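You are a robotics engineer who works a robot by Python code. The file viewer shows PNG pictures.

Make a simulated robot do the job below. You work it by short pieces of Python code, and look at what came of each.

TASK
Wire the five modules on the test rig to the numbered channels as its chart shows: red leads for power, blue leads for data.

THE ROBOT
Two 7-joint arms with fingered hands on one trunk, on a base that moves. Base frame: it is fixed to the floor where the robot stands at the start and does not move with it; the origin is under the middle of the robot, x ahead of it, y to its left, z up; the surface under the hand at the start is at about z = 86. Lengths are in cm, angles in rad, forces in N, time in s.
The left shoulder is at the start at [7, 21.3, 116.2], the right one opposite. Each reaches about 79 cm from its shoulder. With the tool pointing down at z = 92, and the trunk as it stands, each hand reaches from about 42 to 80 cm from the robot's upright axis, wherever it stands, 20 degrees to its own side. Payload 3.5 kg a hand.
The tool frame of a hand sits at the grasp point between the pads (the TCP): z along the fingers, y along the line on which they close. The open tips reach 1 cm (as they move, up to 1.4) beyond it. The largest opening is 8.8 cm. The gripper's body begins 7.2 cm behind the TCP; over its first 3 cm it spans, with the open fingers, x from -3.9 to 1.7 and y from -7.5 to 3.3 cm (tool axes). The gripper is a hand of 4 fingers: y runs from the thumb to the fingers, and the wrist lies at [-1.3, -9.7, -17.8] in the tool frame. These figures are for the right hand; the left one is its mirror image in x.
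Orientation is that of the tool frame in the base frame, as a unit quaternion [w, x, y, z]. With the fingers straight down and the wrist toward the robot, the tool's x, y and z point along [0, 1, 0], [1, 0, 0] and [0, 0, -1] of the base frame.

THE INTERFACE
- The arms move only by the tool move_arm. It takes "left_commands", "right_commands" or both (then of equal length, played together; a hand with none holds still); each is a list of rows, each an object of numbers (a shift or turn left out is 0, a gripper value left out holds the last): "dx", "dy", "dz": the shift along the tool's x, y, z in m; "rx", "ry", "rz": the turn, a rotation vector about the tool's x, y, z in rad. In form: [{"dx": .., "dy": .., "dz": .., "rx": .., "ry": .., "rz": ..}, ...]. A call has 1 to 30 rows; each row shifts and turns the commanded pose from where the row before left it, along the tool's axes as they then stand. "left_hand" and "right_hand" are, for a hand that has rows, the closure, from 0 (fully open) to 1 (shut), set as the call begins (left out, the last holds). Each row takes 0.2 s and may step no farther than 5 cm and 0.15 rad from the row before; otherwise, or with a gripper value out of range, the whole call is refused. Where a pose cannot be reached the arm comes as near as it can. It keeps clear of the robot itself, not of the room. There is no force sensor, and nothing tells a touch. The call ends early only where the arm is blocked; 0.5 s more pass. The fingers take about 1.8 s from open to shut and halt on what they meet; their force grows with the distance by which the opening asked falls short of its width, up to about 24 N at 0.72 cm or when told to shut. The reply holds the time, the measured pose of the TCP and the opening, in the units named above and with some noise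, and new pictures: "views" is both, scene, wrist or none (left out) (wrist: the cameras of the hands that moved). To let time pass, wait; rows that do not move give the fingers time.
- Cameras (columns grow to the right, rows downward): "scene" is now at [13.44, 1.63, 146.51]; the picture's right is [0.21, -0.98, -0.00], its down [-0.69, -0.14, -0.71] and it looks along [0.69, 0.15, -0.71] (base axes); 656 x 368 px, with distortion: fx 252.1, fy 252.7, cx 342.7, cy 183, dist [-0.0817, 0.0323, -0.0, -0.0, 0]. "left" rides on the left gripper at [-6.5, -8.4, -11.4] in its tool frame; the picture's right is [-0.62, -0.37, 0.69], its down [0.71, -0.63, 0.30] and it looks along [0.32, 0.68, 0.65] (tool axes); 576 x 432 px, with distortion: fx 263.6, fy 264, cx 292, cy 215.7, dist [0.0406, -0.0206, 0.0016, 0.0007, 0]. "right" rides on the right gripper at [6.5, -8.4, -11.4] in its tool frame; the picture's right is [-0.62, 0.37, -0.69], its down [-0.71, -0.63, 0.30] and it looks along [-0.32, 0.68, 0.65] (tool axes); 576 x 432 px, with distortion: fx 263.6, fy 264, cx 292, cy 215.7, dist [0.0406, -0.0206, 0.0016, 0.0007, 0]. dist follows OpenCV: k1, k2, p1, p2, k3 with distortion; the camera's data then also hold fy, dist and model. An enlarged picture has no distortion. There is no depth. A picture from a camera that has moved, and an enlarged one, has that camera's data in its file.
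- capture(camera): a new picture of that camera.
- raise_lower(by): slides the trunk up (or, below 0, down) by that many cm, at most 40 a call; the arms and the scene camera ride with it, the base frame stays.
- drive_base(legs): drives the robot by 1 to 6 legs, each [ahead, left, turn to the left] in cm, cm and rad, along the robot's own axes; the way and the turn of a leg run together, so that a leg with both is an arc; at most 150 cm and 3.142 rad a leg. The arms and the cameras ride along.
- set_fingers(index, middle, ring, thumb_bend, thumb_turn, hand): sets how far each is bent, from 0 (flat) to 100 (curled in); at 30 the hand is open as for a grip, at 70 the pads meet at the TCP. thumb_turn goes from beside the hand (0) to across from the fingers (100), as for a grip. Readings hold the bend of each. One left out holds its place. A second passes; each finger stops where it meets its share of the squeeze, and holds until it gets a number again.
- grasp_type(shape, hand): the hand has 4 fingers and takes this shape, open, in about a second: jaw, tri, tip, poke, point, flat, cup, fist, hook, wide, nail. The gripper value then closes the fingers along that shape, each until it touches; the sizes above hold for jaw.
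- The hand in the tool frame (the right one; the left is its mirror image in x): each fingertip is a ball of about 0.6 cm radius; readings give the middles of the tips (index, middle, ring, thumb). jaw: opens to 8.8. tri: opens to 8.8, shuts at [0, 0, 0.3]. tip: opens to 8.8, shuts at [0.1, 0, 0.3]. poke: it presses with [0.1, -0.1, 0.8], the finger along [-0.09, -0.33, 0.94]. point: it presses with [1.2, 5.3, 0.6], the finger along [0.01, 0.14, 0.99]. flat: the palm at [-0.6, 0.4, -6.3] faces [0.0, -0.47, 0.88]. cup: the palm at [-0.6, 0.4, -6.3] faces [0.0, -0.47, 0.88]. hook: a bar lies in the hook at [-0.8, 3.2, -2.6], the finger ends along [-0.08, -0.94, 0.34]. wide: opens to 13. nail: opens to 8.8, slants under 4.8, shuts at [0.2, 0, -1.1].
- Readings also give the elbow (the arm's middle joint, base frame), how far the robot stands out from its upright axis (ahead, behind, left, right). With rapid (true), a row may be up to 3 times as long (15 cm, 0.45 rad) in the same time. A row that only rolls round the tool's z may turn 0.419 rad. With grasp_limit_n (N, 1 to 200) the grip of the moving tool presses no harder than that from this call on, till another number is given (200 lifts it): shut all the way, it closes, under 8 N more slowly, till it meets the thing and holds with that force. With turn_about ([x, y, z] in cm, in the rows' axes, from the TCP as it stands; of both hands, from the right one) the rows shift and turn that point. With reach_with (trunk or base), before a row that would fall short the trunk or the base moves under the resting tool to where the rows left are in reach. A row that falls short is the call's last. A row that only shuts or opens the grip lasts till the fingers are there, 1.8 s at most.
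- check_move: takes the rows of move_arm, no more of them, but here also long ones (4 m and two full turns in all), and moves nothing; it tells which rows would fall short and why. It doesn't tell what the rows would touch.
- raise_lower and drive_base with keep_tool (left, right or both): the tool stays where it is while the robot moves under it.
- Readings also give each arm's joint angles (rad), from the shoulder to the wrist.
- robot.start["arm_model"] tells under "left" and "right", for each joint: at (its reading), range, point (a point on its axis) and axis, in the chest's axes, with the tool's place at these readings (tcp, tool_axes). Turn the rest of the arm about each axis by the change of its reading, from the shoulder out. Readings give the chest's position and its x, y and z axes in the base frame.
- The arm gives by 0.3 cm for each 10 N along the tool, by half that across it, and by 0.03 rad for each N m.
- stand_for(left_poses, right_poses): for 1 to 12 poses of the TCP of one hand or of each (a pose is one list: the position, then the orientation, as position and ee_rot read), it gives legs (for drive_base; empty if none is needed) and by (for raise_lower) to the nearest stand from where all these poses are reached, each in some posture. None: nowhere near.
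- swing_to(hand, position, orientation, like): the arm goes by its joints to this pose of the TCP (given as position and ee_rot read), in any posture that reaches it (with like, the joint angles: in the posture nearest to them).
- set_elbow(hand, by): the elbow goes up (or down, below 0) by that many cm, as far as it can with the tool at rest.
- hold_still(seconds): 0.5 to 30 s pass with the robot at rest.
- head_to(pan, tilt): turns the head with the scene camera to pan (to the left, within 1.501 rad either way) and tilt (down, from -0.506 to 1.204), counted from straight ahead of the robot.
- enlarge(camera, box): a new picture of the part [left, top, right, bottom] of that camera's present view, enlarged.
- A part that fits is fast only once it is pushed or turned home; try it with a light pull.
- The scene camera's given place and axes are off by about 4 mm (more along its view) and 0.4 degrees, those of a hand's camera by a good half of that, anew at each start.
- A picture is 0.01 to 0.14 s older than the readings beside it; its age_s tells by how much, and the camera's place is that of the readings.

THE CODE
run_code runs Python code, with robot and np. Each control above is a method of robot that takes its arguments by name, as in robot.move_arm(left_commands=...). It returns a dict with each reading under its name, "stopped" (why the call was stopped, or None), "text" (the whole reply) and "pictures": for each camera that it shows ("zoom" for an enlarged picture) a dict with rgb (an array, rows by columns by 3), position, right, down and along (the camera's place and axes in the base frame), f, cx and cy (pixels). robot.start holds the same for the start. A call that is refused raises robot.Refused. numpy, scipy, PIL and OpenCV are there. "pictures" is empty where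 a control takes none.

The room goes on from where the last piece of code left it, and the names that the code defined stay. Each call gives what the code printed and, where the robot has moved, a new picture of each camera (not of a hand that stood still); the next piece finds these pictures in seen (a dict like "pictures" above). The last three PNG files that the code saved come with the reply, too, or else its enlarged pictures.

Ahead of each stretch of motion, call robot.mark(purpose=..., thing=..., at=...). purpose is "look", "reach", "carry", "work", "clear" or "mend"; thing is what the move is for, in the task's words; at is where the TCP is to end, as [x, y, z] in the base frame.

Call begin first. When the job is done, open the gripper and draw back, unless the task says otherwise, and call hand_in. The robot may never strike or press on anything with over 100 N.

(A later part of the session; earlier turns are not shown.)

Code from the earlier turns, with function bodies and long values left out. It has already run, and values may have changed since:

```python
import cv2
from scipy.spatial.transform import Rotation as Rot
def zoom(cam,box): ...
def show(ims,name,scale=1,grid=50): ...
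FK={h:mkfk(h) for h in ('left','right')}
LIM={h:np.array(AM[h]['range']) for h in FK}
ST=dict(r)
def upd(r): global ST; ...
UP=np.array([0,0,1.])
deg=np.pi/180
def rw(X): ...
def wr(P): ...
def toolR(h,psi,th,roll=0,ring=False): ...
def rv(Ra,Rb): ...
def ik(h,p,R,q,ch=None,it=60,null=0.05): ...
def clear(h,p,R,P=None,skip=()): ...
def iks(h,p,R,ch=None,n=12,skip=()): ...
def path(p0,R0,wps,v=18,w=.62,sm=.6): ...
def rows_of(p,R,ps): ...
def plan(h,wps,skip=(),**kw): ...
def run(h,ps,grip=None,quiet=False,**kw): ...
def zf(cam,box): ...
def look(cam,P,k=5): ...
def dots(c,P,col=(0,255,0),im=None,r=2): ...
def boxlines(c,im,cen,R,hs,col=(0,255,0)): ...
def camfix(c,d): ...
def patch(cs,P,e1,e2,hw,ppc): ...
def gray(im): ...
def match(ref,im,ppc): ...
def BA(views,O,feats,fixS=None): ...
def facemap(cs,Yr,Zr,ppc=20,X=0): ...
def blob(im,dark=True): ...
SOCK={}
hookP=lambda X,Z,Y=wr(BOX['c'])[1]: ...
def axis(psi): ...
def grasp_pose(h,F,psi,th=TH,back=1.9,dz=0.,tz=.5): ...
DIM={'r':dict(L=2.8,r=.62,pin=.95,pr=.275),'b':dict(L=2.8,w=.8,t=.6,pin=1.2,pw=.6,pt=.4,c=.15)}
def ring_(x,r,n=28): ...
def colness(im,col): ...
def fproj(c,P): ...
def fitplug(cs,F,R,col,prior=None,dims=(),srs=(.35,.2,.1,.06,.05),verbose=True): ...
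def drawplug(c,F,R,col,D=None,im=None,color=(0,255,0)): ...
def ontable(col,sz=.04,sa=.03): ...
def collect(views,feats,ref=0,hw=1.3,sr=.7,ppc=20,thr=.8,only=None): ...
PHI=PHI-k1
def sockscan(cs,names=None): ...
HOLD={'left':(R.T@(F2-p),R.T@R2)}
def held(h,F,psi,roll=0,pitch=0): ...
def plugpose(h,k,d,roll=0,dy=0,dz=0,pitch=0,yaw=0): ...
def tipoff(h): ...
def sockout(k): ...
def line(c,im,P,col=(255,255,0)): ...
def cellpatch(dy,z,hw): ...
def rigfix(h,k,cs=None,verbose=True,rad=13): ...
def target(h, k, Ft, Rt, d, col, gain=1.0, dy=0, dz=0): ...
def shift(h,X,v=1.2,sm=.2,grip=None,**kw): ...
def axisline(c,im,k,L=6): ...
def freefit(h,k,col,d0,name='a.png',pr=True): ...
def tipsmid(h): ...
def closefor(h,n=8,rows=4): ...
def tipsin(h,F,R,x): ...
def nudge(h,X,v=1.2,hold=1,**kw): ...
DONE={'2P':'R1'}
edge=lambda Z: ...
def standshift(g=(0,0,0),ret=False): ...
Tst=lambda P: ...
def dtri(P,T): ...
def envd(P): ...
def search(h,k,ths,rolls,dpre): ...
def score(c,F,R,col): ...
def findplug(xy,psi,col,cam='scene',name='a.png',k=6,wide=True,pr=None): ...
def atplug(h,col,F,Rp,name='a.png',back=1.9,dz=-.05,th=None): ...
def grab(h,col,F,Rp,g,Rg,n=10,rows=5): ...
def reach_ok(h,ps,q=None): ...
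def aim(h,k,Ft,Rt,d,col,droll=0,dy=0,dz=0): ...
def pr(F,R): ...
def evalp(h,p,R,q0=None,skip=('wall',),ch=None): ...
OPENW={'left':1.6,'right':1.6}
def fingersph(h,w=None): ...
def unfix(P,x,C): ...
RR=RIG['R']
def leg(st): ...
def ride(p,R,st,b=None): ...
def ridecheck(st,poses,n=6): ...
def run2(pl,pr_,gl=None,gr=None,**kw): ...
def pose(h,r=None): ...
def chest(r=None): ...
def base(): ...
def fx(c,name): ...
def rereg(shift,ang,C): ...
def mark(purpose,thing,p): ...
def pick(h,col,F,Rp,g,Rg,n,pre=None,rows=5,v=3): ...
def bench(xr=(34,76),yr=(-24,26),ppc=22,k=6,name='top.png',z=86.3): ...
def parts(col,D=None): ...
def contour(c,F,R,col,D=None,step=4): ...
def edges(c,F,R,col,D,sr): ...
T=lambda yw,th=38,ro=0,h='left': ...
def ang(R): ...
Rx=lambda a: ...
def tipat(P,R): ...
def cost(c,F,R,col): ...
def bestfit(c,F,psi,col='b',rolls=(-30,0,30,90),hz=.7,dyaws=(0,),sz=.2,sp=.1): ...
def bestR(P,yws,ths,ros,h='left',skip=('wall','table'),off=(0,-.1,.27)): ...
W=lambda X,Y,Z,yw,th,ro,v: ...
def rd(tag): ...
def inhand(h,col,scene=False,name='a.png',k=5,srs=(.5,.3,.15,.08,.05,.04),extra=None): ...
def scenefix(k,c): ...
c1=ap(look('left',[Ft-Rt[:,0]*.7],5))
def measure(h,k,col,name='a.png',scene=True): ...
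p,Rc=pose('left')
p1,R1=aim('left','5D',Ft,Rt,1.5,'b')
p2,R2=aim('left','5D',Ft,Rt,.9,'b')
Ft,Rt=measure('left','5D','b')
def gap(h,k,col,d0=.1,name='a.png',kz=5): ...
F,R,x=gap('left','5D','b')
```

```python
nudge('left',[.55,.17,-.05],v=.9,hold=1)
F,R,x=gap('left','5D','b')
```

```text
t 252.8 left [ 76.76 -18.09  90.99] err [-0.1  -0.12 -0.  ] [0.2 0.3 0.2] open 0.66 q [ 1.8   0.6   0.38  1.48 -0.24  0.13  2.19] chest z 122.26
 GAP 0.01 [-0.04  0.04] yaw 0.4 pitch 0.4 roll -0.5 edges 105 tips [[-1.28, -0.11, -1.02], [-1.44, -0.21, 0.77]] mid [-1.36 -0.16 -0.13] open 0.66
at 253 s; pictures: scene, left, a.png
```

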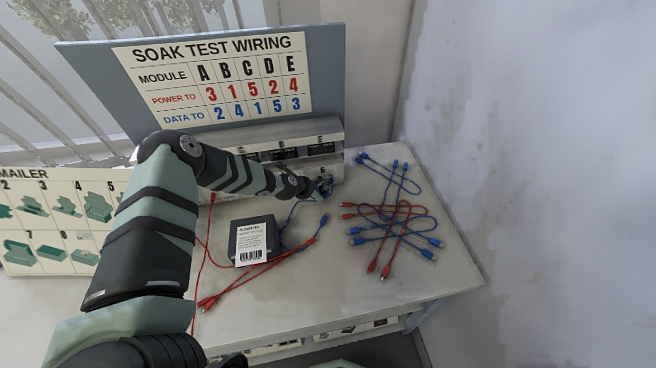

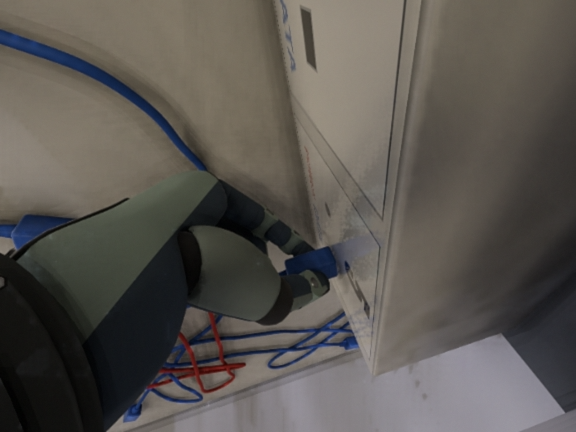

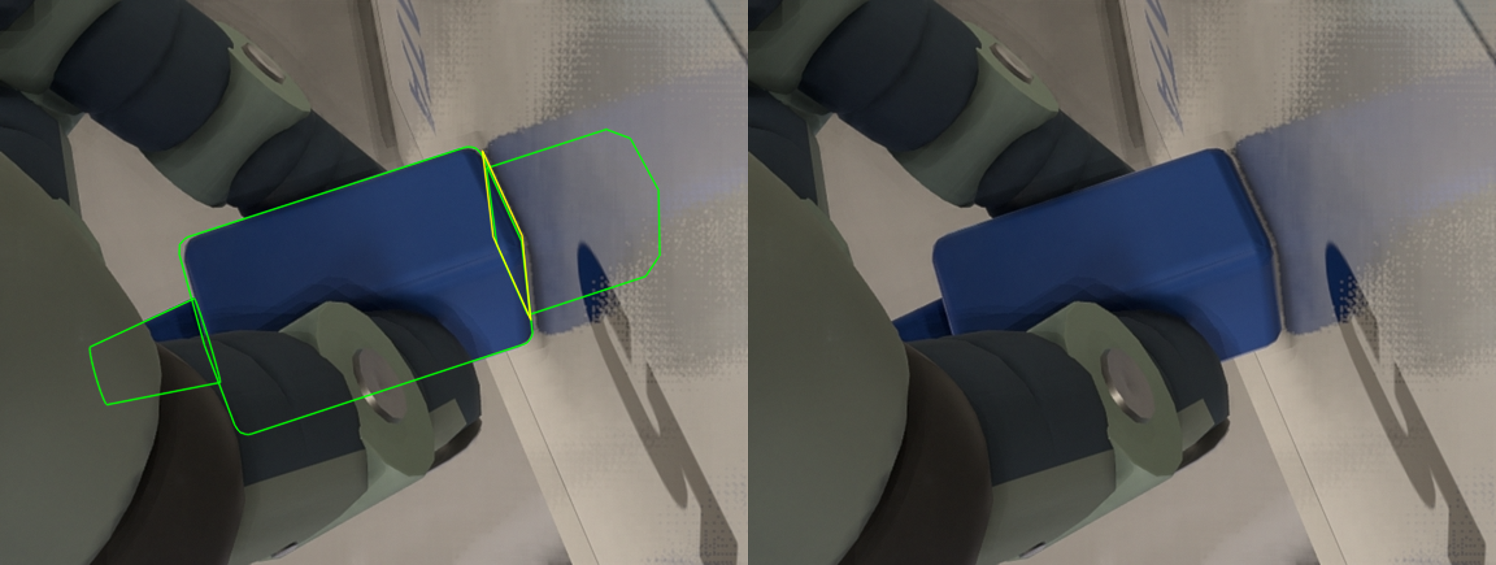

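```python
def presspull(h,k,col,press=.2,pull=1.35,dy=0):
    p,R=pose(h);a=p+RR@[press,0,0];b=a+RR@[-pull,dy,0]
    mark('work','press and light pull on the plug in '+k,p)
    run(h,[(a,R)]*2+path(a,R,[(b,R)],v=2.2,sm=.2));return gap(h,k,col)
F,R,x=presspull('left','5D','b')
cs=bench((34,92),(-58,26),13,4)
```

```text
t 254.4 left [ 76.64 -18.02  91.01] err [1.02 0.19 0.02] [ 0.3 -0.6  0.1] open 0.64 q [ 1.81  0.6   0.38  1.52 -0.24  0.17  2.18] chest z 122.24
 GAP 0.01 [-0.04  0.04] yaw 0.1 pitch -0.4 roll -0.9 edges 110 tips [[-1.46, 0.05, -0.88], [-1.35, 0.08, 1.09]] mid [-1.4   0.06  0.1 ] open 0.64
at 255 s; pictures: scene, right, a.png, top.png
```

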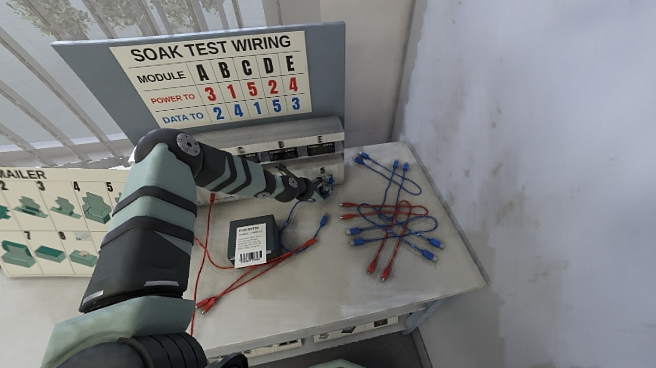

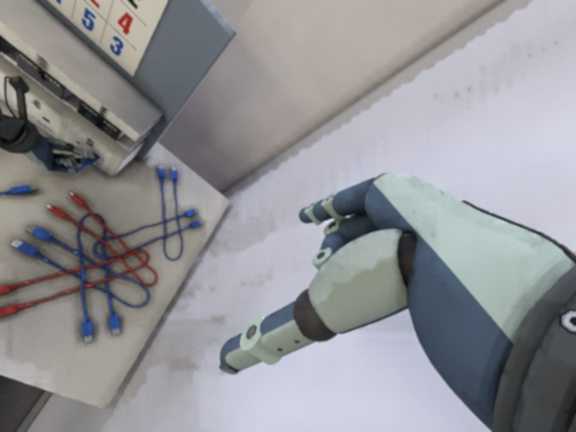

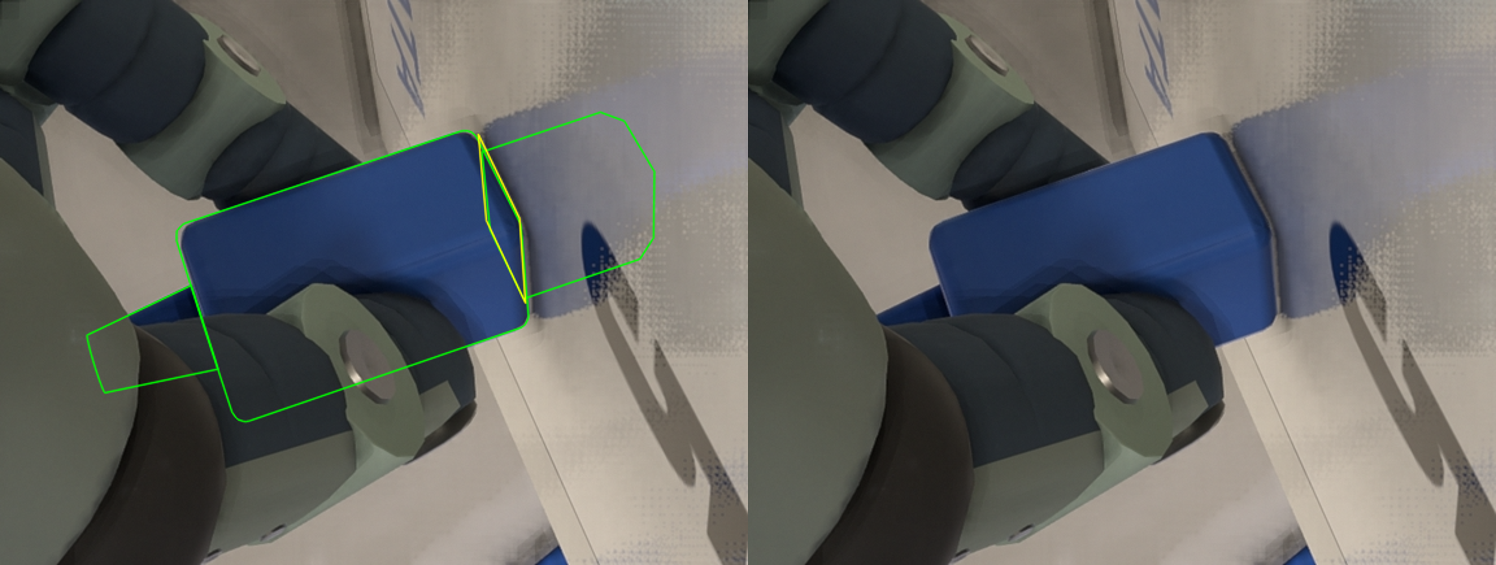

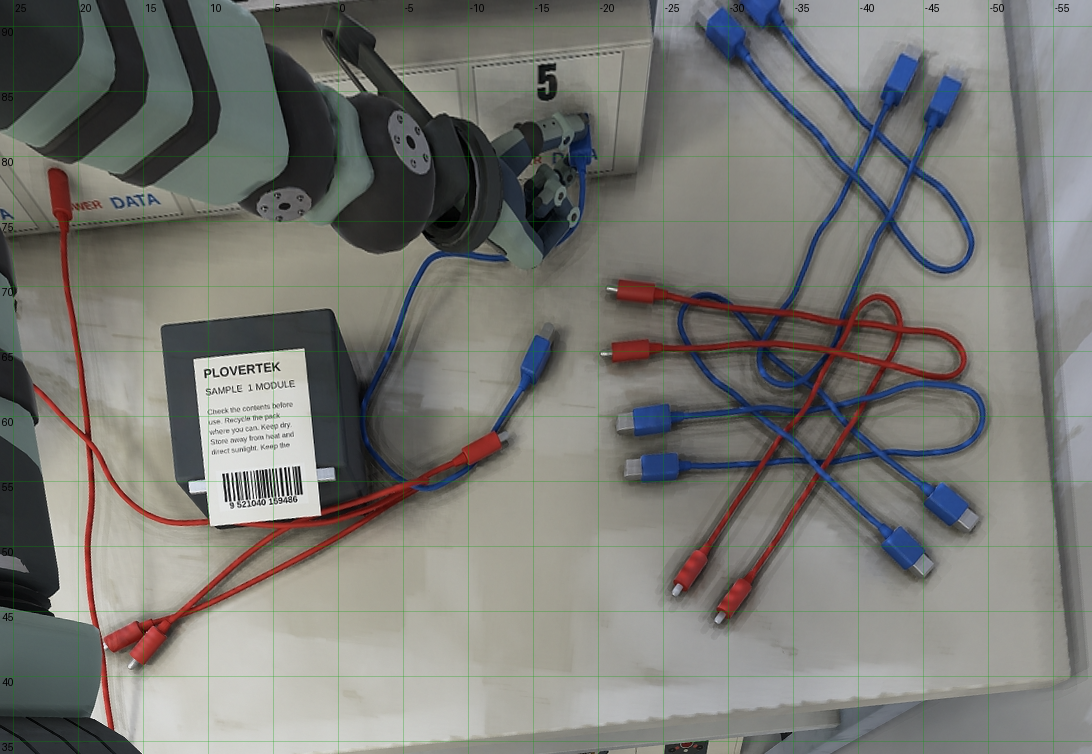

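```python
DONE['5D']='B1'
cs=bench((52,76),(-52,-22),40,6)
def trackik(h,w,q=None,**kw):
    q=np.array(ST[h+'_joint angles'] if q is None else q);p,R=FKw(h,q);mm=9;em=0
    for p_,R_ in path(p,R,w,v=20,w=1.5):
        q,e,P=ik(h,p_,R_,q,it=25,null=.1);em=max(em,e);mm=min(mm,np.minimum(q-LIM[h][:,0],LIM[h][:,1]-q).min())
    return round(em,2),round(mm,2),q
def FKw(h,q,ch=None):
    cp,cR=ch or chest();pp,RR_,P,A=FK[h](q);return cp+cR@pp,cR@RR_
OPENW['left']=2.6
for nm,xy,a in [('R5a',(47.7,-27),148),('R5b',(45.7,-30.3),145),('B3a',(53.2,-46.7),-130),('B3b',(50,-43.5),-135),('R2b',(42,14.3),143),('R2a',(42.7,16.5),115),('B2b',(56,-25),95),('R4b',(65,-22.7),96),('B4b',(84.3,-46.5),-27),('B5a',(89.3,-29.4),40)]:
    Rg=toolR('left',a*deg,37*deg);s=iks('left',np.array([*xy,86.6])-Rg@[0,0,.33],Rg,n=14,skip=('table',))
    print(nm,[(o[0],o[1],o[2].round(1).tolist()) for o in s[:2]])
```

```text
R5a [(0.48, 11.9, [1.6, 0.1, 0.4, 1.0, -0.5, -1.2, -1.0]), (0.53, 11.9, [1.6, 0.1, 0.6, 1.1, -0.0, -1.2, -1.4])]
R5b [(0.41, 14.7, [1.6, 0.0, 0.5, 1.0, -0.2, -1.2, -1.2]), (0.37, 14.1, [1.5, -0.0, 0.4, 0.9, -0.6, -1.2, -0.9])]
B3a [(0.38, 10.2, [1.6, -0.0, 0.6, 1.3, -0.1, 0.1, -0.2]), (0.23, 10.2, [1.7, -0.2, 0.4, 1.3, -0.3, 0.2, 0.1])]
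B3b [(0.65, 13.5, [1.4, 0.2, 1.0, 1.5, 0.1, 0.2, -0.6]), (0.66, 13.5, [1.4, 0.3, 1.1, 1.5, 0.1, 0.2, -0.6])]
R2b [(0.46, 0.3, [1.7, 0.3, -0.7, 1.7, -1.0, -0.9, -1.8]), (0.77, 0.3, [1.9, 0.5, -0.5, 1.7, -0.4, -1.0, -2.1])]
R2a [(0.3, -1.0, [1.9, 0.4, -0.3, 1.8, 0.2, -0.9, -2.7]), (0.29, -1.0, [1.5, -0.1, -1.1, 1.7, -1.2, -0.7, -2.1])]
B2b []
R4b []
B4b []
B5a []
at 255 s; pictures: top.png
```

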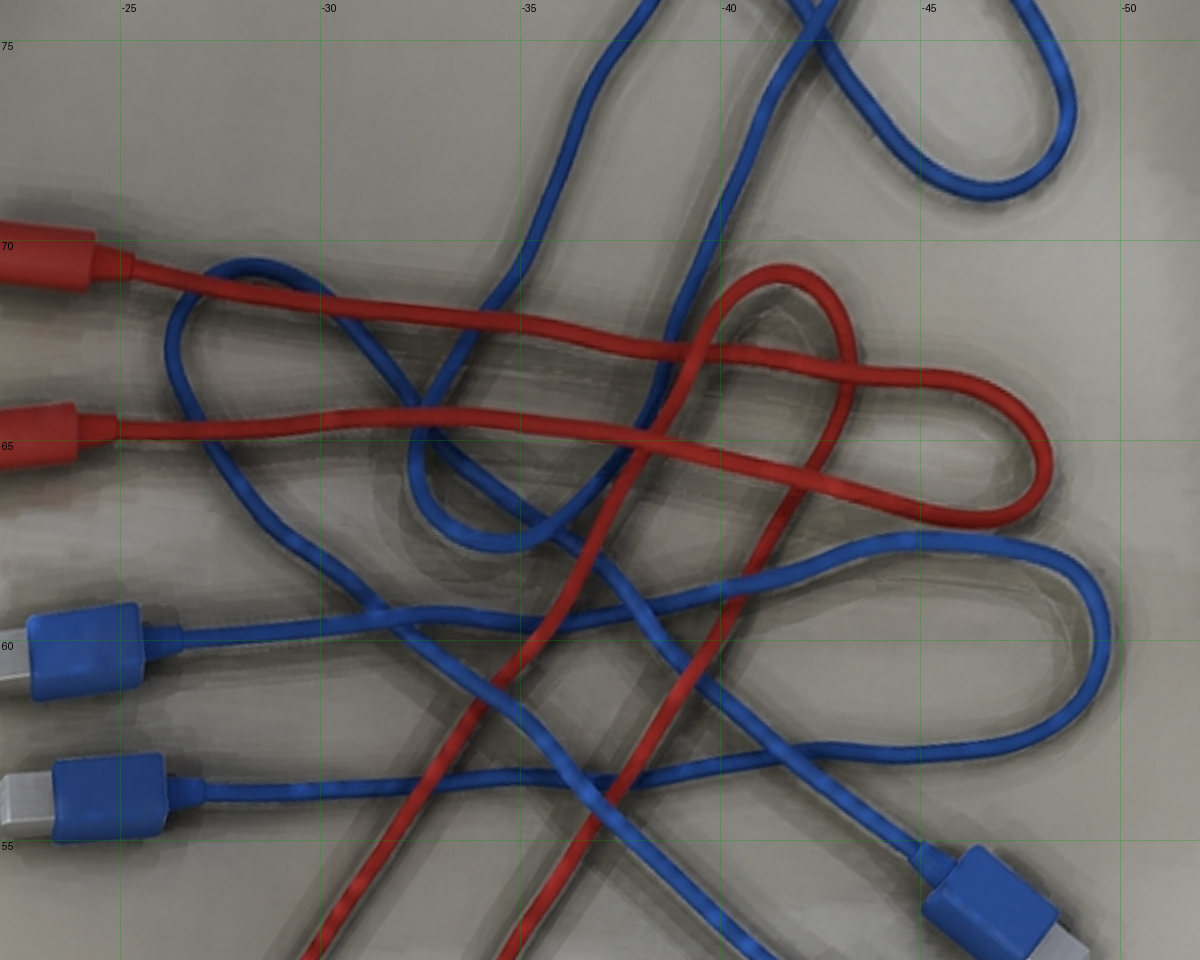

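```python
Fr,Rr_,psi=findplug((41.0,15.3),141*deg,'r');print(wr(Fr),(psi-PHI)/deg)
OPENW['left']=2.6;G=Fr-axis(psi)*1.8;yw0=(psi-PHI)/deg
for o in bestR(G,(yw0,yw0+6),(30,34,37),(-10,-5,0,5),off=(0,0,.33))[:10]: print(np.round(o[:4],1),o[4])
Fa,Ra,pa=findplug((42.2,17.3),113*deg,'r',name='b.png');print(wr(Fa),((Fa-Fr)@Rr_).round(2),((Fa-Ra[:,0]*2.8-Fr)@Rr_).round(2))
```

```text
fit r F [41.202 15.389 86.64 ] yaw 138.6 pitch -0.4 roll -0.0 n [43] {}
 score [0.98 0.38]
[-33.434  13.045   0.55 ] 132.83571020351295
[  2.  138.8  30.    5. ] {'rig': (13.4, 0), 'board': (4.9, 0), 'box': (2.0, 15)}
[  1.8 138.8  30.    0. ] {'rig': (14.2, 0), 'board': (6.0, 0), 'box': (1.8, 15)}
[  1.7 138.8  30.   -5. ] {'rig': (15.1, 0), 'board': (7.3, 0), 'box': (1.7, 15)}
[  1.6 138.8  30.  -10. ] {'rig': (16.0, 0), 'board': (8.6, 0), 'box': (1.6, 17)}
[  1.3 138.8  34.    5. ] {'rig': (12.6, 0), 'board': (5.5, 36), 'box': (1.3, 15)}
[  1.2 132.8  30.    5. ] {'rig': (13.3, 0), 'board': (5.6, 36), 'box': (1.2, 15)}
[  1.1 132.8  30.    0. ] {'rig': (14.2, 0), 'board': (7.0, 36), 'box': (1.1, 17)}
[  1.  132.8  30.  -10. ] {'rig': (16.2, 0), 'board': (9.9, 0), 'box': (1.0, 17)}
[  1.  132.8  30.   -5. ] {'rig': (15.2, 0), 'board': (8.5, 36), 'box': (1.0, 17)}
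[  1.  138.8  34.    0. ] {'rig': (13.4, 0), 'board': (6.5, 0), 'box': (1.0, 15)}
fit r F [42.283 17.44  86.646] yaw 117.6 pitch -0.1 roll -0.0 n [46] {}
 score [0.94 0.28]
[-32.151  14.976   0.556] [ 0.54 -2.25  0.01] [-2.07 -1.25 -0.  ]
at 255 s; pictures: a.png, b.png
```

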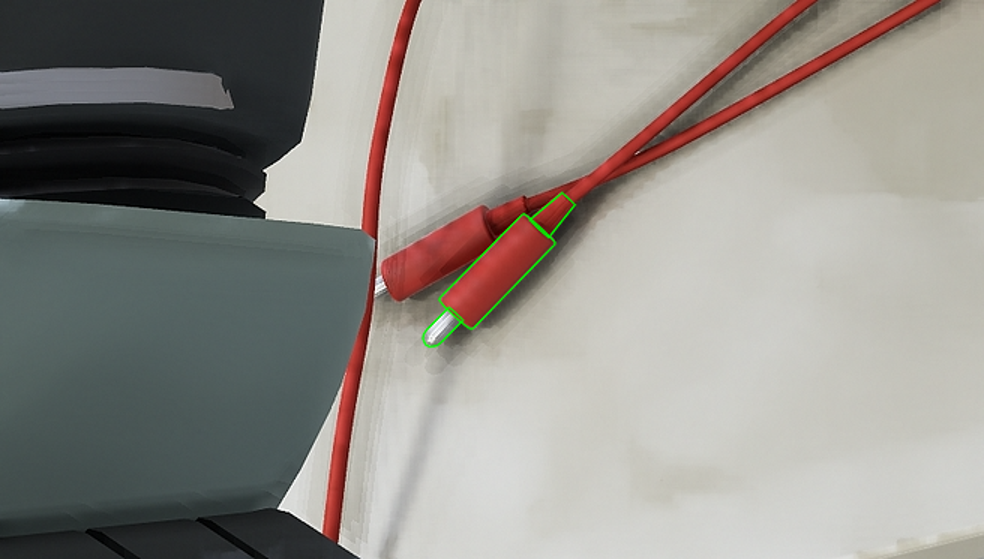

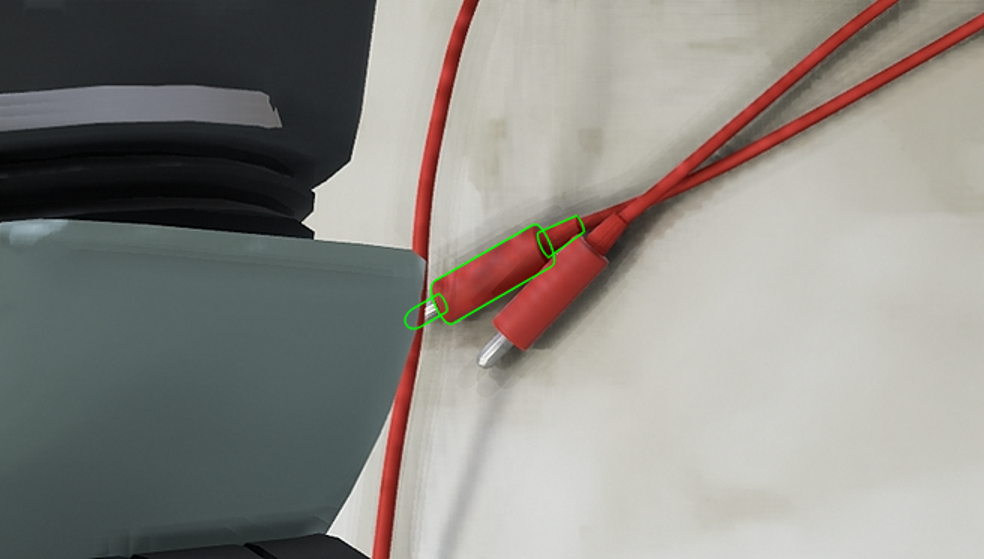

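```python
p,Rc=pose('left');Tw=lambda yw,th=37,ro=0,h='left':toolR(h,yw*deg,th*deg,ro*deg)
Rg=Tw(146,35,0)
# thumb (open, y=-2.0 in tool) goes between the two pins
Pth=Fr+Rr_@[.35,-1.2,0];g0=Pth-Rg@[0,-2.0,.15]
w0=[(p-Rc[:,2]*3.2,Rc,5),(p-Rc[:,2]*5+UP*5,T(-8,36,-75),12)]
w=w0+[(np.array([64,-12,100.]),Tw(-55,36,-35)),(np.array([54,-7,103.]),Tw(-120,35)),(np.array([44,4,100.]),Tw(-180,35)),(g0+UP*6,Rg,14),(g0+UP*2,Rg,6)]
OPENW['left']=2.6
ps=plan('left',w,v=18,w=.72)
```

```text
sim rows 41 err 0.00 margin 0.19 q [ 1.86  0.4  -0.74  1.81 -0.83 -0.9  -1.99] elbow [ 53.   5. 128.] {'rig': (0.3, 36, 0), 'board': (5.9, 0, 39), 'table': (1.1, 41, 0), 'wall': (37.9, 46, 0), 'box': (3.0, 15, 39)}
check: every row is in reach
left fingertips at the last pose, as now bent (base frame): [[39.9, 14.3, 88.5], [43.5, 13.2, 92.3], [44.9, 12.5, 92.0], [41.2, 15.9, 88.5]]
at 255 s; pictures: scene
```

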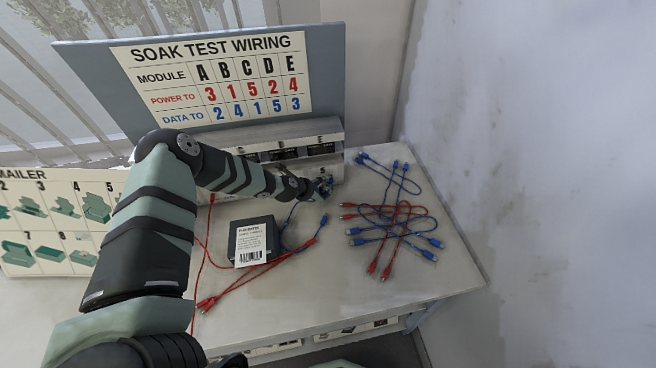

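```python
mark('reach','red lead plug in front of the box',g0)
run('left',[(p,Rc)]*2+ps,grip=.69)
c=look('left',[Fr-Rr_[:,0]*.5],4)
F2,R2,_=fitplug([c],Fr,Rr_,'r',prior=ontable('r',.1,.05),srs=(.4,.25,.15,.08,.05));o=tipsin('left',F2,R2,np.zeros(6))
show([drawplug(c,F2,R2,'r')],'a.png',scale=1.4,grid=0)
```

```text
t 264.6 left [40.58 14.86 88.74] err [-0.11  0.04 -0.02] [-0.3  0.3  0.4] open 2.94 q [ 1.93  0.46 -0.68  1.84 -0.65 -0.93 -2.07] chest z 122.24
fit r F [41.365 15.511 86.65 ] yaw 137.2 pitch 0.0 roll -0.0 n [19] {}
 tips in plug frame [[-0.03, 3.04, 1.87], [0.54, -1.07, 1.85]]
at 265 s; pictures: scene, left, a.png
```

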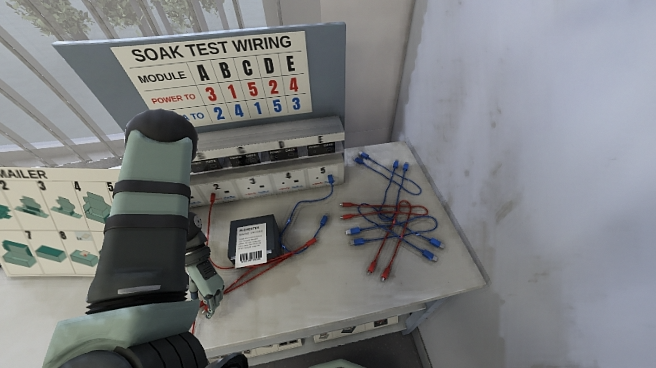

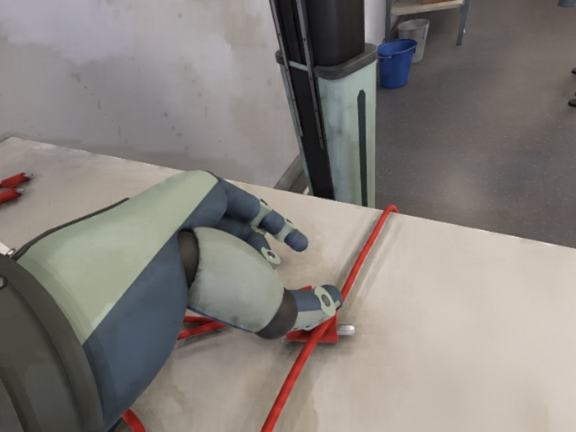

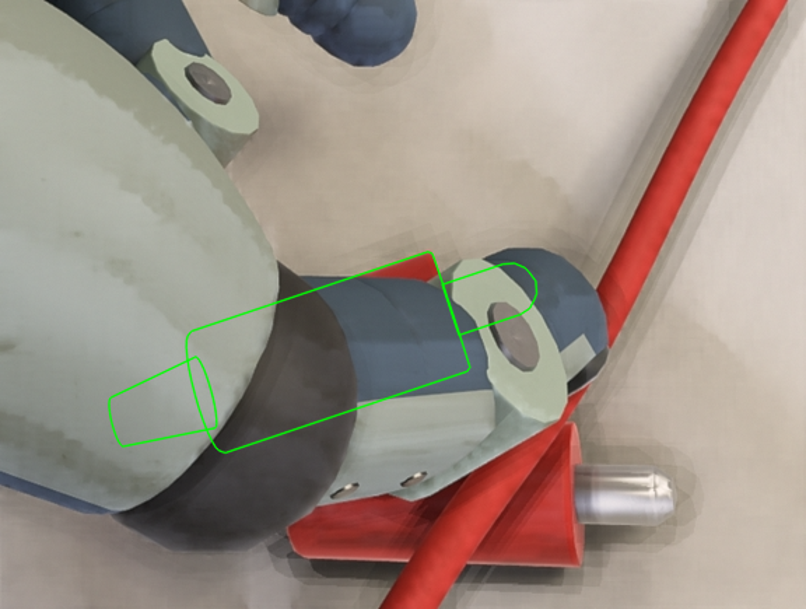

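```python
p,Rc=pose('left');Pa=p+Rr_@[-.15,-.08,-1.75];Pb=Pa+Rr_@[-.5,.75,0];Pc=Pa+Rr_@[-2.0,1.3,0]
Rg=Tw(153,35,0)
ps=plan('left',[(Pa,Rc,3),(Pb,Rc,2.5),(Pc,Rg,2.5)],sm=.3)
run('left',ps)
c=look('left',[Fr+Rr_@[-1.6,1.2,0]],4)
F2,R2=bestfit(c,Fr+Rr_@[-.3,1.9,0],psi+20*deg,'r',rolls=(0,),hz=.65,dyaws=(-12,0,12),sz=.1,sp=.05);o=tipsin('left',F2,R2,np.zeros(6))
show([drawplug(c,F2,R2,'r')],'a.png',scale=1.4,grid=0)
```

```text
sim rows 10 err 0.00 margin 0.69 q [ 1.88  0.51 -0.6   1.77 -0.74 -0.91 -1.87] elbow [ 52.   8. 128.] {'rig': (14.8, 0, 9), 'board': (5.5, 49, 8), 'table': (0.7, 46, 4), 'wall': (58.9, 53, 5), 'box': (1.0, 15, 7)}
check: every row is in reach
left fingertips at the last pose, as now bent (base frame): [[40.3, 10.9, 86.7], [44.1, 11.6, 89.8], [45.5, 11.1, 89.5], [42.2, 14.5, 86.8]]
t 267.6 left [41.35 12.64 87.11] err [-0.05  0.12  0.1 ] [ 0.2 -0.2  0. ] open 2.86 q [ 1.91  0.54 -0.58  1.79 -0.65 -0.92 -1.92] chest z 122.25
 bestfit [82, 84, 81] [-34.03  11.5    0.48] yaw 149.3 pitch -1.1 roll 0.0
 tips in plug frame [[-0.79, 2.82, 0.28], [-1.0, -1.32, 0.3]]
at 269 s; pictures: scene, left, a.png
```

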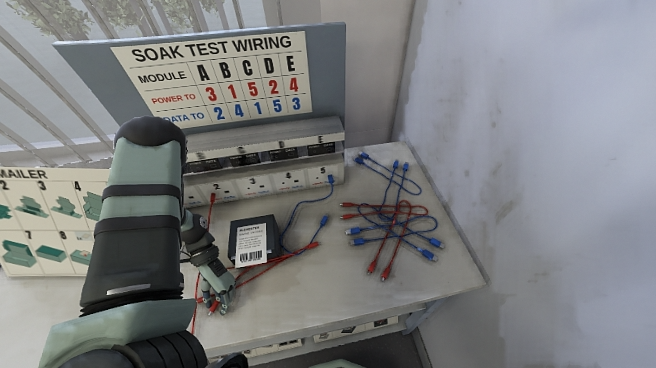

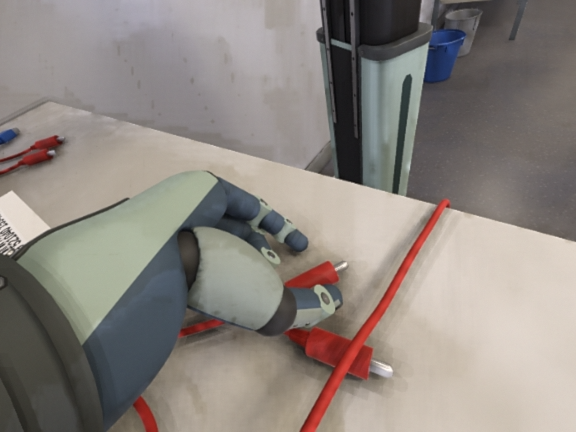

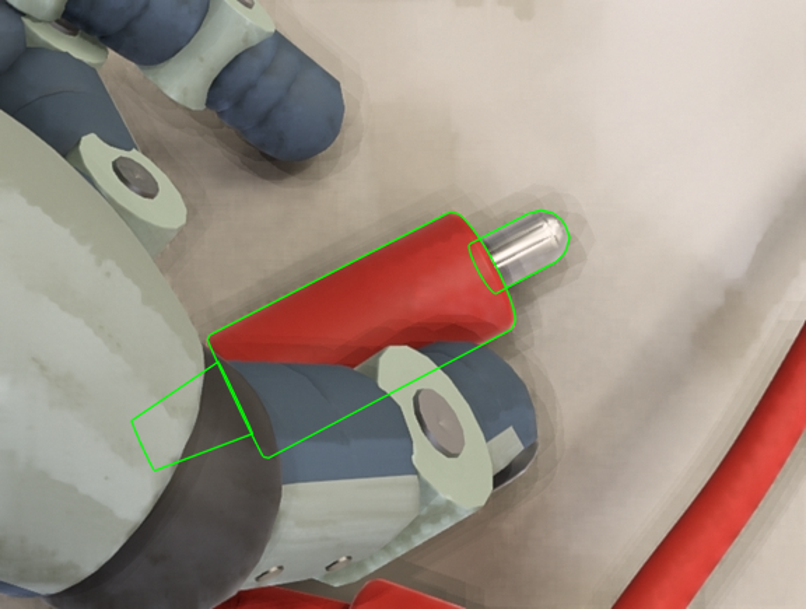

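```python
p,Rc=pose('left');Rg=Tw(156,35,0);g=p+R2@[-.75,-.1,0]-UP*.28
print(clear('left',g,Rg))
run('left',path(p,Rc,[(g,Rg)],v=2,sm=.2))
closefor('left',5,7)
p,Rc=pose('left');mid=tipsmid('left');HOLD['left']=(Rc.T@(mid+R2[:,0]*1.65-p),Rc.T@R2)
F3,R3,c=inhand('left','r',extra=lambda F,R:[R[2,0]/.03]);print(tipoff('left'),wr(F3),wr(mid))
```

```text
{'rig': (14.3, 0), 'board': (5.6, 0), 'table': (0.5, 46), 'wall': (66.8, 32), 'box': (1.3, 15)}
t 270.2 left [41.99 12.39 87.02] err [-0.08 -0.03  0.18] [ 0.  -0.2 -0. ] open 2.85 q [ 1.92  0.58 -0.56  1.76 -0.65 -0.94 -1.87] chest z 122.25
t 272.1 open 0.58 [-0.13  0.93  0.38 -0.09 -1.12  0.28]
 in tool [-1.48 -0.08  1.52] was [-1.44 -0.11  1.3 ] tilt 35.3 yaw 1.0 roll -0.0 open 0.58 tipdist 2.05 score [0.58 0.01] edges 113
[[-1.74, 1.04, 0.15], [-1.87, -1.01, 0.21]] [-34.465  10.945   0.493] [-32.892  10.057   0.683]
at 272 s; pictures: scene, left, a.png
```

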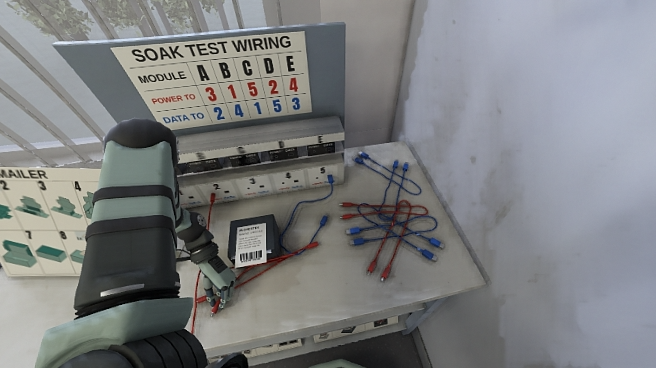

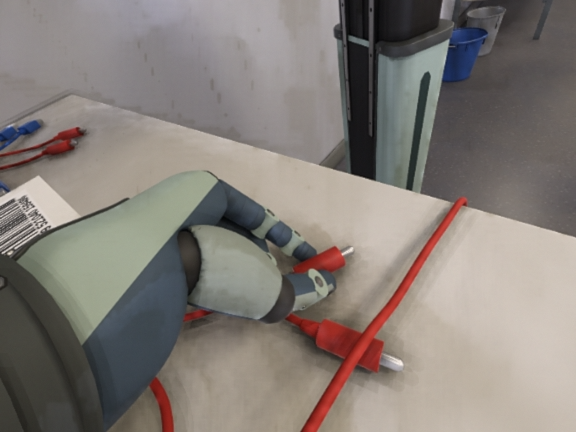

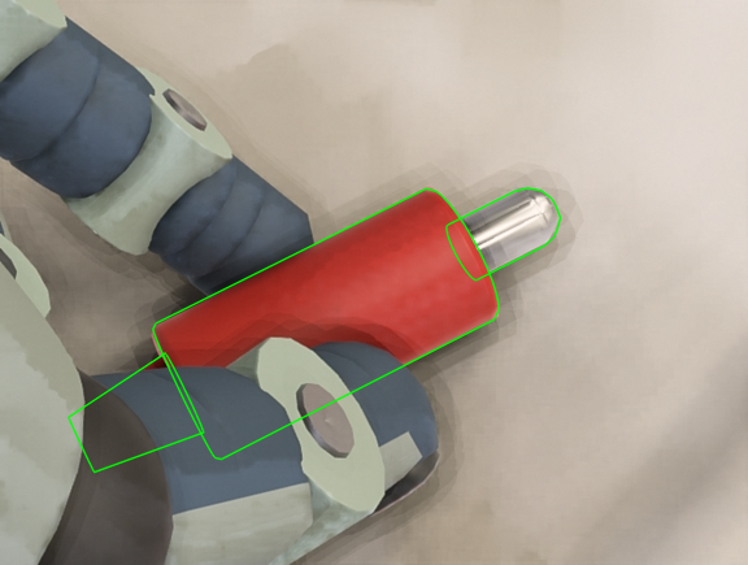

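```python
closefor('left',3,2)
p,Rc=pose('left')
run('left',[(p,Rc),(p-UP*.08,Rc),(p-UP*.08,Rc)],grip=.78);print(wr(tipsmid('left')))
closefor('left',4,6)
F3,R3,c=inhand('left','r',extra=lambda F,R:[R[2,0]/.03]);print(tipoff('left'),wr(F3),wr(tipsmid('left')),ST['left_bend'])
```

```text
t 273.2 open 0.64 [-0.13  0.93  0.38 -0.26 -1.17  0.3 ]
t 275.1 left [42.19 12.27 86.91] err [-0.1   0.01  0.02] [ 0.1  0.1 -0.1] open 2.53 q [ 1.92  0.58 -0.55  1.75 -0.65 -0.94 -1.87] chest z 122.24
[-32.929   9.935   0.78 ]
t 276.7 open 1.82 [-0.09  1.2   0.17 -0.25 -1.09  0.12]
 in tool [-1.41  0.09  1.43] was [-1.48 -0.08  1.52] tilt 35.1 yaw 1.9 roll -0.0 open 1.82 tipdist 2.30 score [0.75 0.  ] edges 123
[[-1.77, 1.17, 0.26], [-1.74, -1.12, 0.4]] [-34.559  10.786   0.443] [-33.024   9.939   0.779] [65.0, 98.0, 100.0, 62.0, 100.0]
at 277 s; pictures: scene, left, a.png
```

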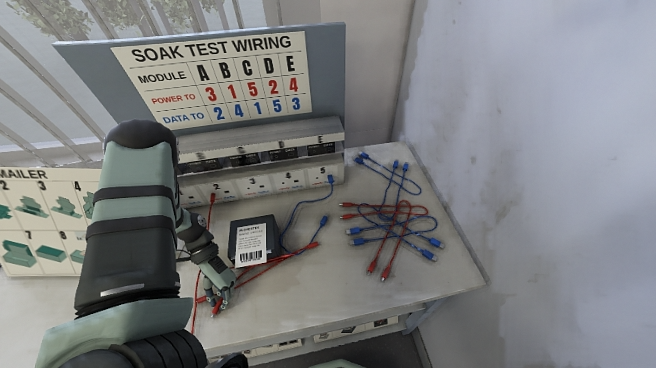

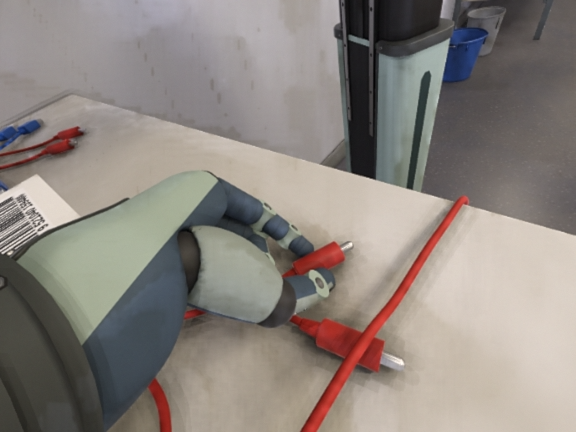

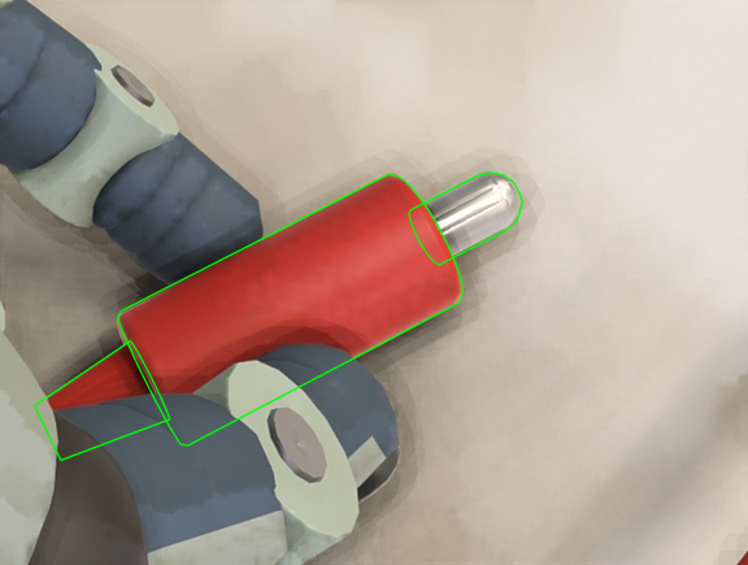

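```python
p,Rc=pose('left')
run('left',[(p+UP*.08,Rc)]+[(p+UP*.16,Rc)]*6,grip=1.0,grasp_limit_n=5)
F3,R3,c=inhand('left','r',extra=lambda F,R:[R[2,0]/.03]);print(tipoff('left'),wr(F3),wr(tipsmid('left')),ST['left_bend'],np.array(ST['left_fingertips'])[[0,3]])
```

```text
t 278.2 left [42.18 12.32 86.98] err [ 0.03  0.02 -0.07] [ 0.   0.1 -0. ] open 1.58 q [ 1.92  0.58 -0.56  1.76 -0.65 -0.93 -1.87] chest z 122.21
 in tool [-1.33  0.01  1.39] was [-1.41  0.09  1.43] tilt 35.1 yaw 1.3 roll -0.0 open 1.58 tipdist 2.18 score [0.7  0.01] edges 123
[[-1.69, 1.23, 0.28], [-1.7, -0.95, 0.17]] [-34.407  10.827   0.511] [-32.988   9.89    0.746] [65.0, 100.0, 100.0, 64.0, 100.0] [[-0.09  1.2   0.17]
 [-0.05 -0.98  0.28]]
at 278 s; pictures: scene, a.png
```

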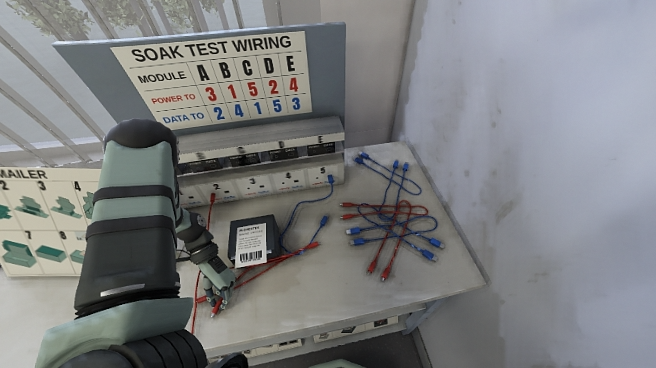

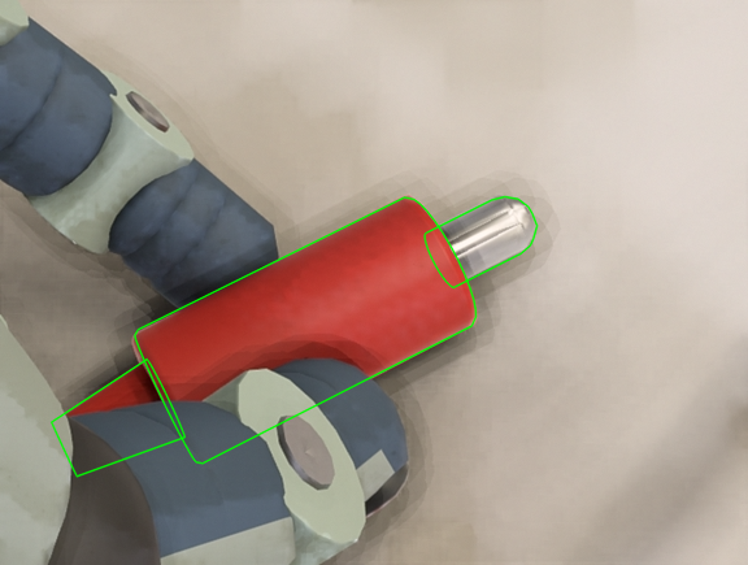

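```python
p,Rc=pose('left');mark('carry','red lead plug to channel 3 power',rw(SOCK['3P']+[-3,0,0]))
ims=[zoom('left',[270,215,390,305])['rgb']]
run('left',path(p,Rc,[(p+UP*2+R3[:,1]*.5,Rc)],v=4,sm=.3))
F3,R3,c=inhand('left','r');print(tipoff('left'));ims.append(zoom('left',[270,215,390,305])['rgb'])
r=upd(robot.hold_still(seconds=1.5))
F3,R3,c=inhand('left','r');print(tipoff('left'));ims.append(zoom('left',[270,215,390,305])['rgb'])
show(ims,'a.png',scale=.9,grid=50)
```

```text
t 279.5 left [41.88 11.78 88.76] err [-0.11 -0.08 -0.22] [ 0.2 -0.2 -0. ] open 1.38 q [ 1.99  0.55 -0.6   1.82 -0.66 -0.94 -1.88] chest z 122.21
 in tool [-1.58  0.    1.49] was [-1.33  0.01  1.39] tilt 30.3 yaw 1.8 roll -0.3 open 1.38 tipdist 2.19 score [0.69 0.04] edges 107
[[-1.86, 1.27, 0.28], [-1.96, -0.92, 0.28]]
 in tool [-1.61  0.01  1.44] was [-1.58  0.    1.49] tilt 29.5 yaw 2.1 roll -0.3 open 1.4 tipdist 2.26 score [0.68 0.04] edges 110
[[-1.87, 1.27, 0.1], [-1.98, -0.98, 0.35]]
at 281 s; pictures: scene, left, a.png
```

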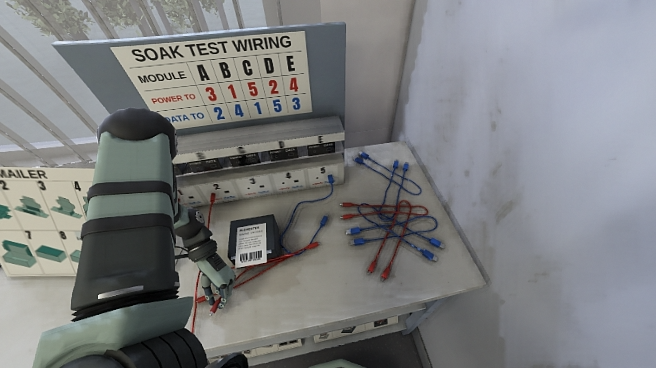

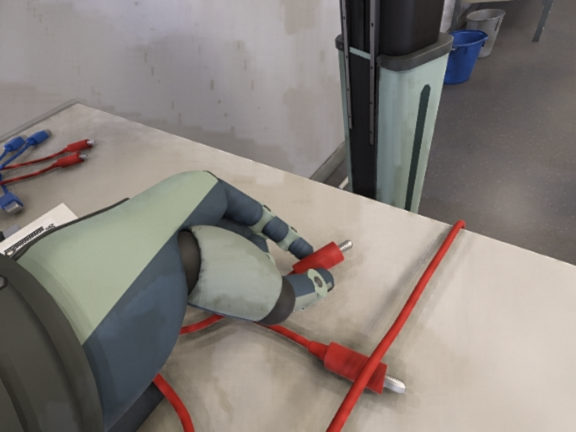

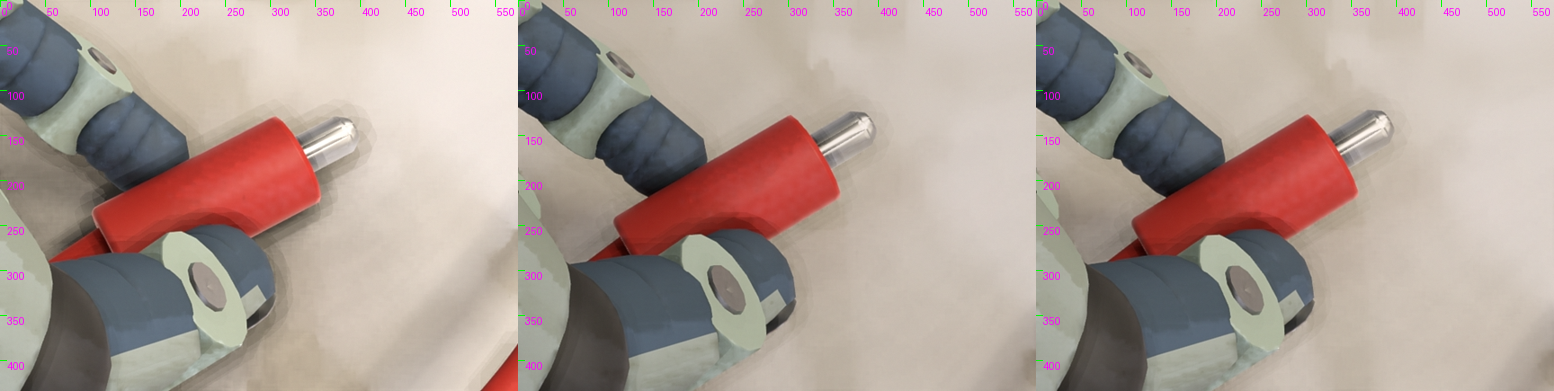

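```python
ims=ims[-1:]
closefor('left',8,4)
F3,R3,c=inhand('left','r');print(tipoff('left'));ims.append(zoom('left',[270,215,390,305])['rgb'])
show(ims,'a.png',scale=1.2,grid=50)
```

```text
t 282.1 open 1.5 [-0.04  1.17  0.3  -0.17 -1.01  0.2 ]
 in tool [-1.65 -0.03  1.39] was [-1.61  0.01  1.44] tilt 29.3 yaw 0.8 roll -0.3 open 1.5 tipdist 2.19 score [0.68 0.02] edges 109
[[-1.92, 1.22, 0.15], [-1.89, -0.96, 0.31]]
at 282 s; pictures: scene, a.png
```

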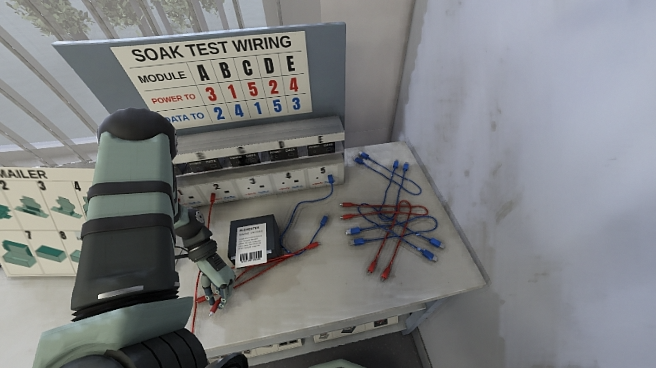

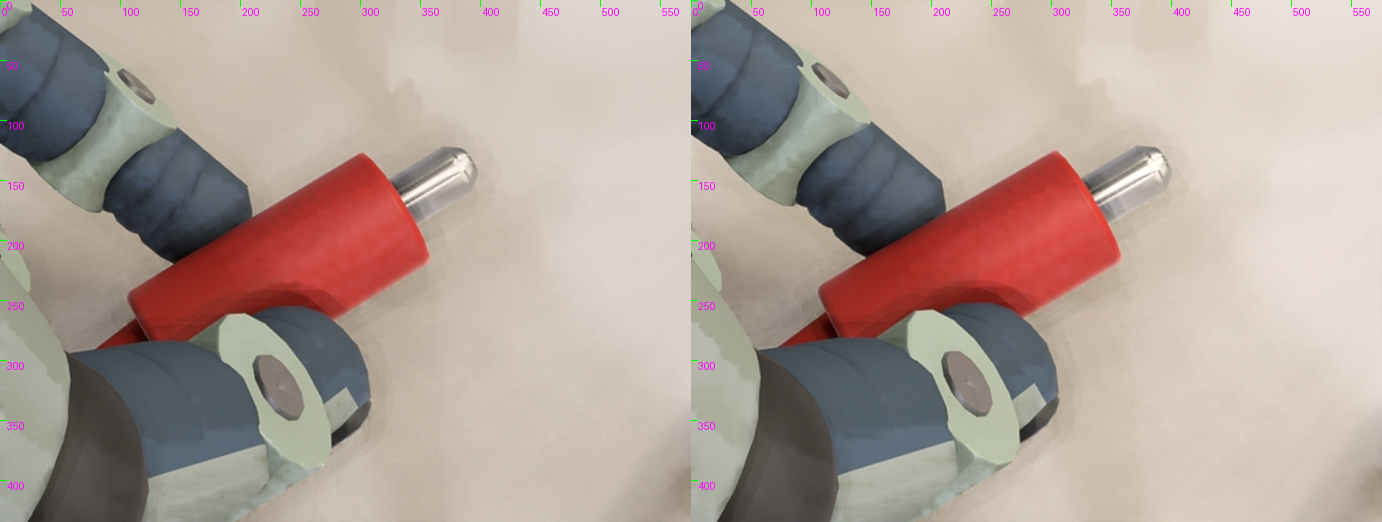

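```python
p,Rc=pose('left');OPENW['left']=1.2
pe,Re=held('left',rw(SOCK['3P']+[-4.5,-1.5,2.5]),PHI,0,7*deg)
w=[(np.array([39.5,5,93.]),Tw(170,37),9),(np.array([41,-8,96.]),Tw(-165,38)),(np.array([50,-15,97.]),Tw(-118,38)),(np.array([61,-13,97.]),Tw(-62,38)),(np.array([68,-3,96.]),Tw(-12,38)),(pe,Re,10)]
ps=plan('left',w,v=16,w=.72)
```

```text
sim rows 35 err 0.00 margin 0.09 q [2.04 0.17 0.14 1.82 1.03 0.09 2.1 ] elbow [ 50.  -3. 133.] {'rig': (6.3, 36, 34), 'board': (6.2, 49, 0), 'table': (2.5, 46, 0), 'wall': (40.7, 49, 28), 'box': (0.4, 32, 1)}
check: every row is in reach
left fingertips at the last pose, as now bent (base frame): [[69.4, 7.2, 93.6], [66.0, 5.4, 97.0], [64.5, 5.1, 96.7], [69.5, 5.0, 93.7]]
at 282 s; pictures: scene
```

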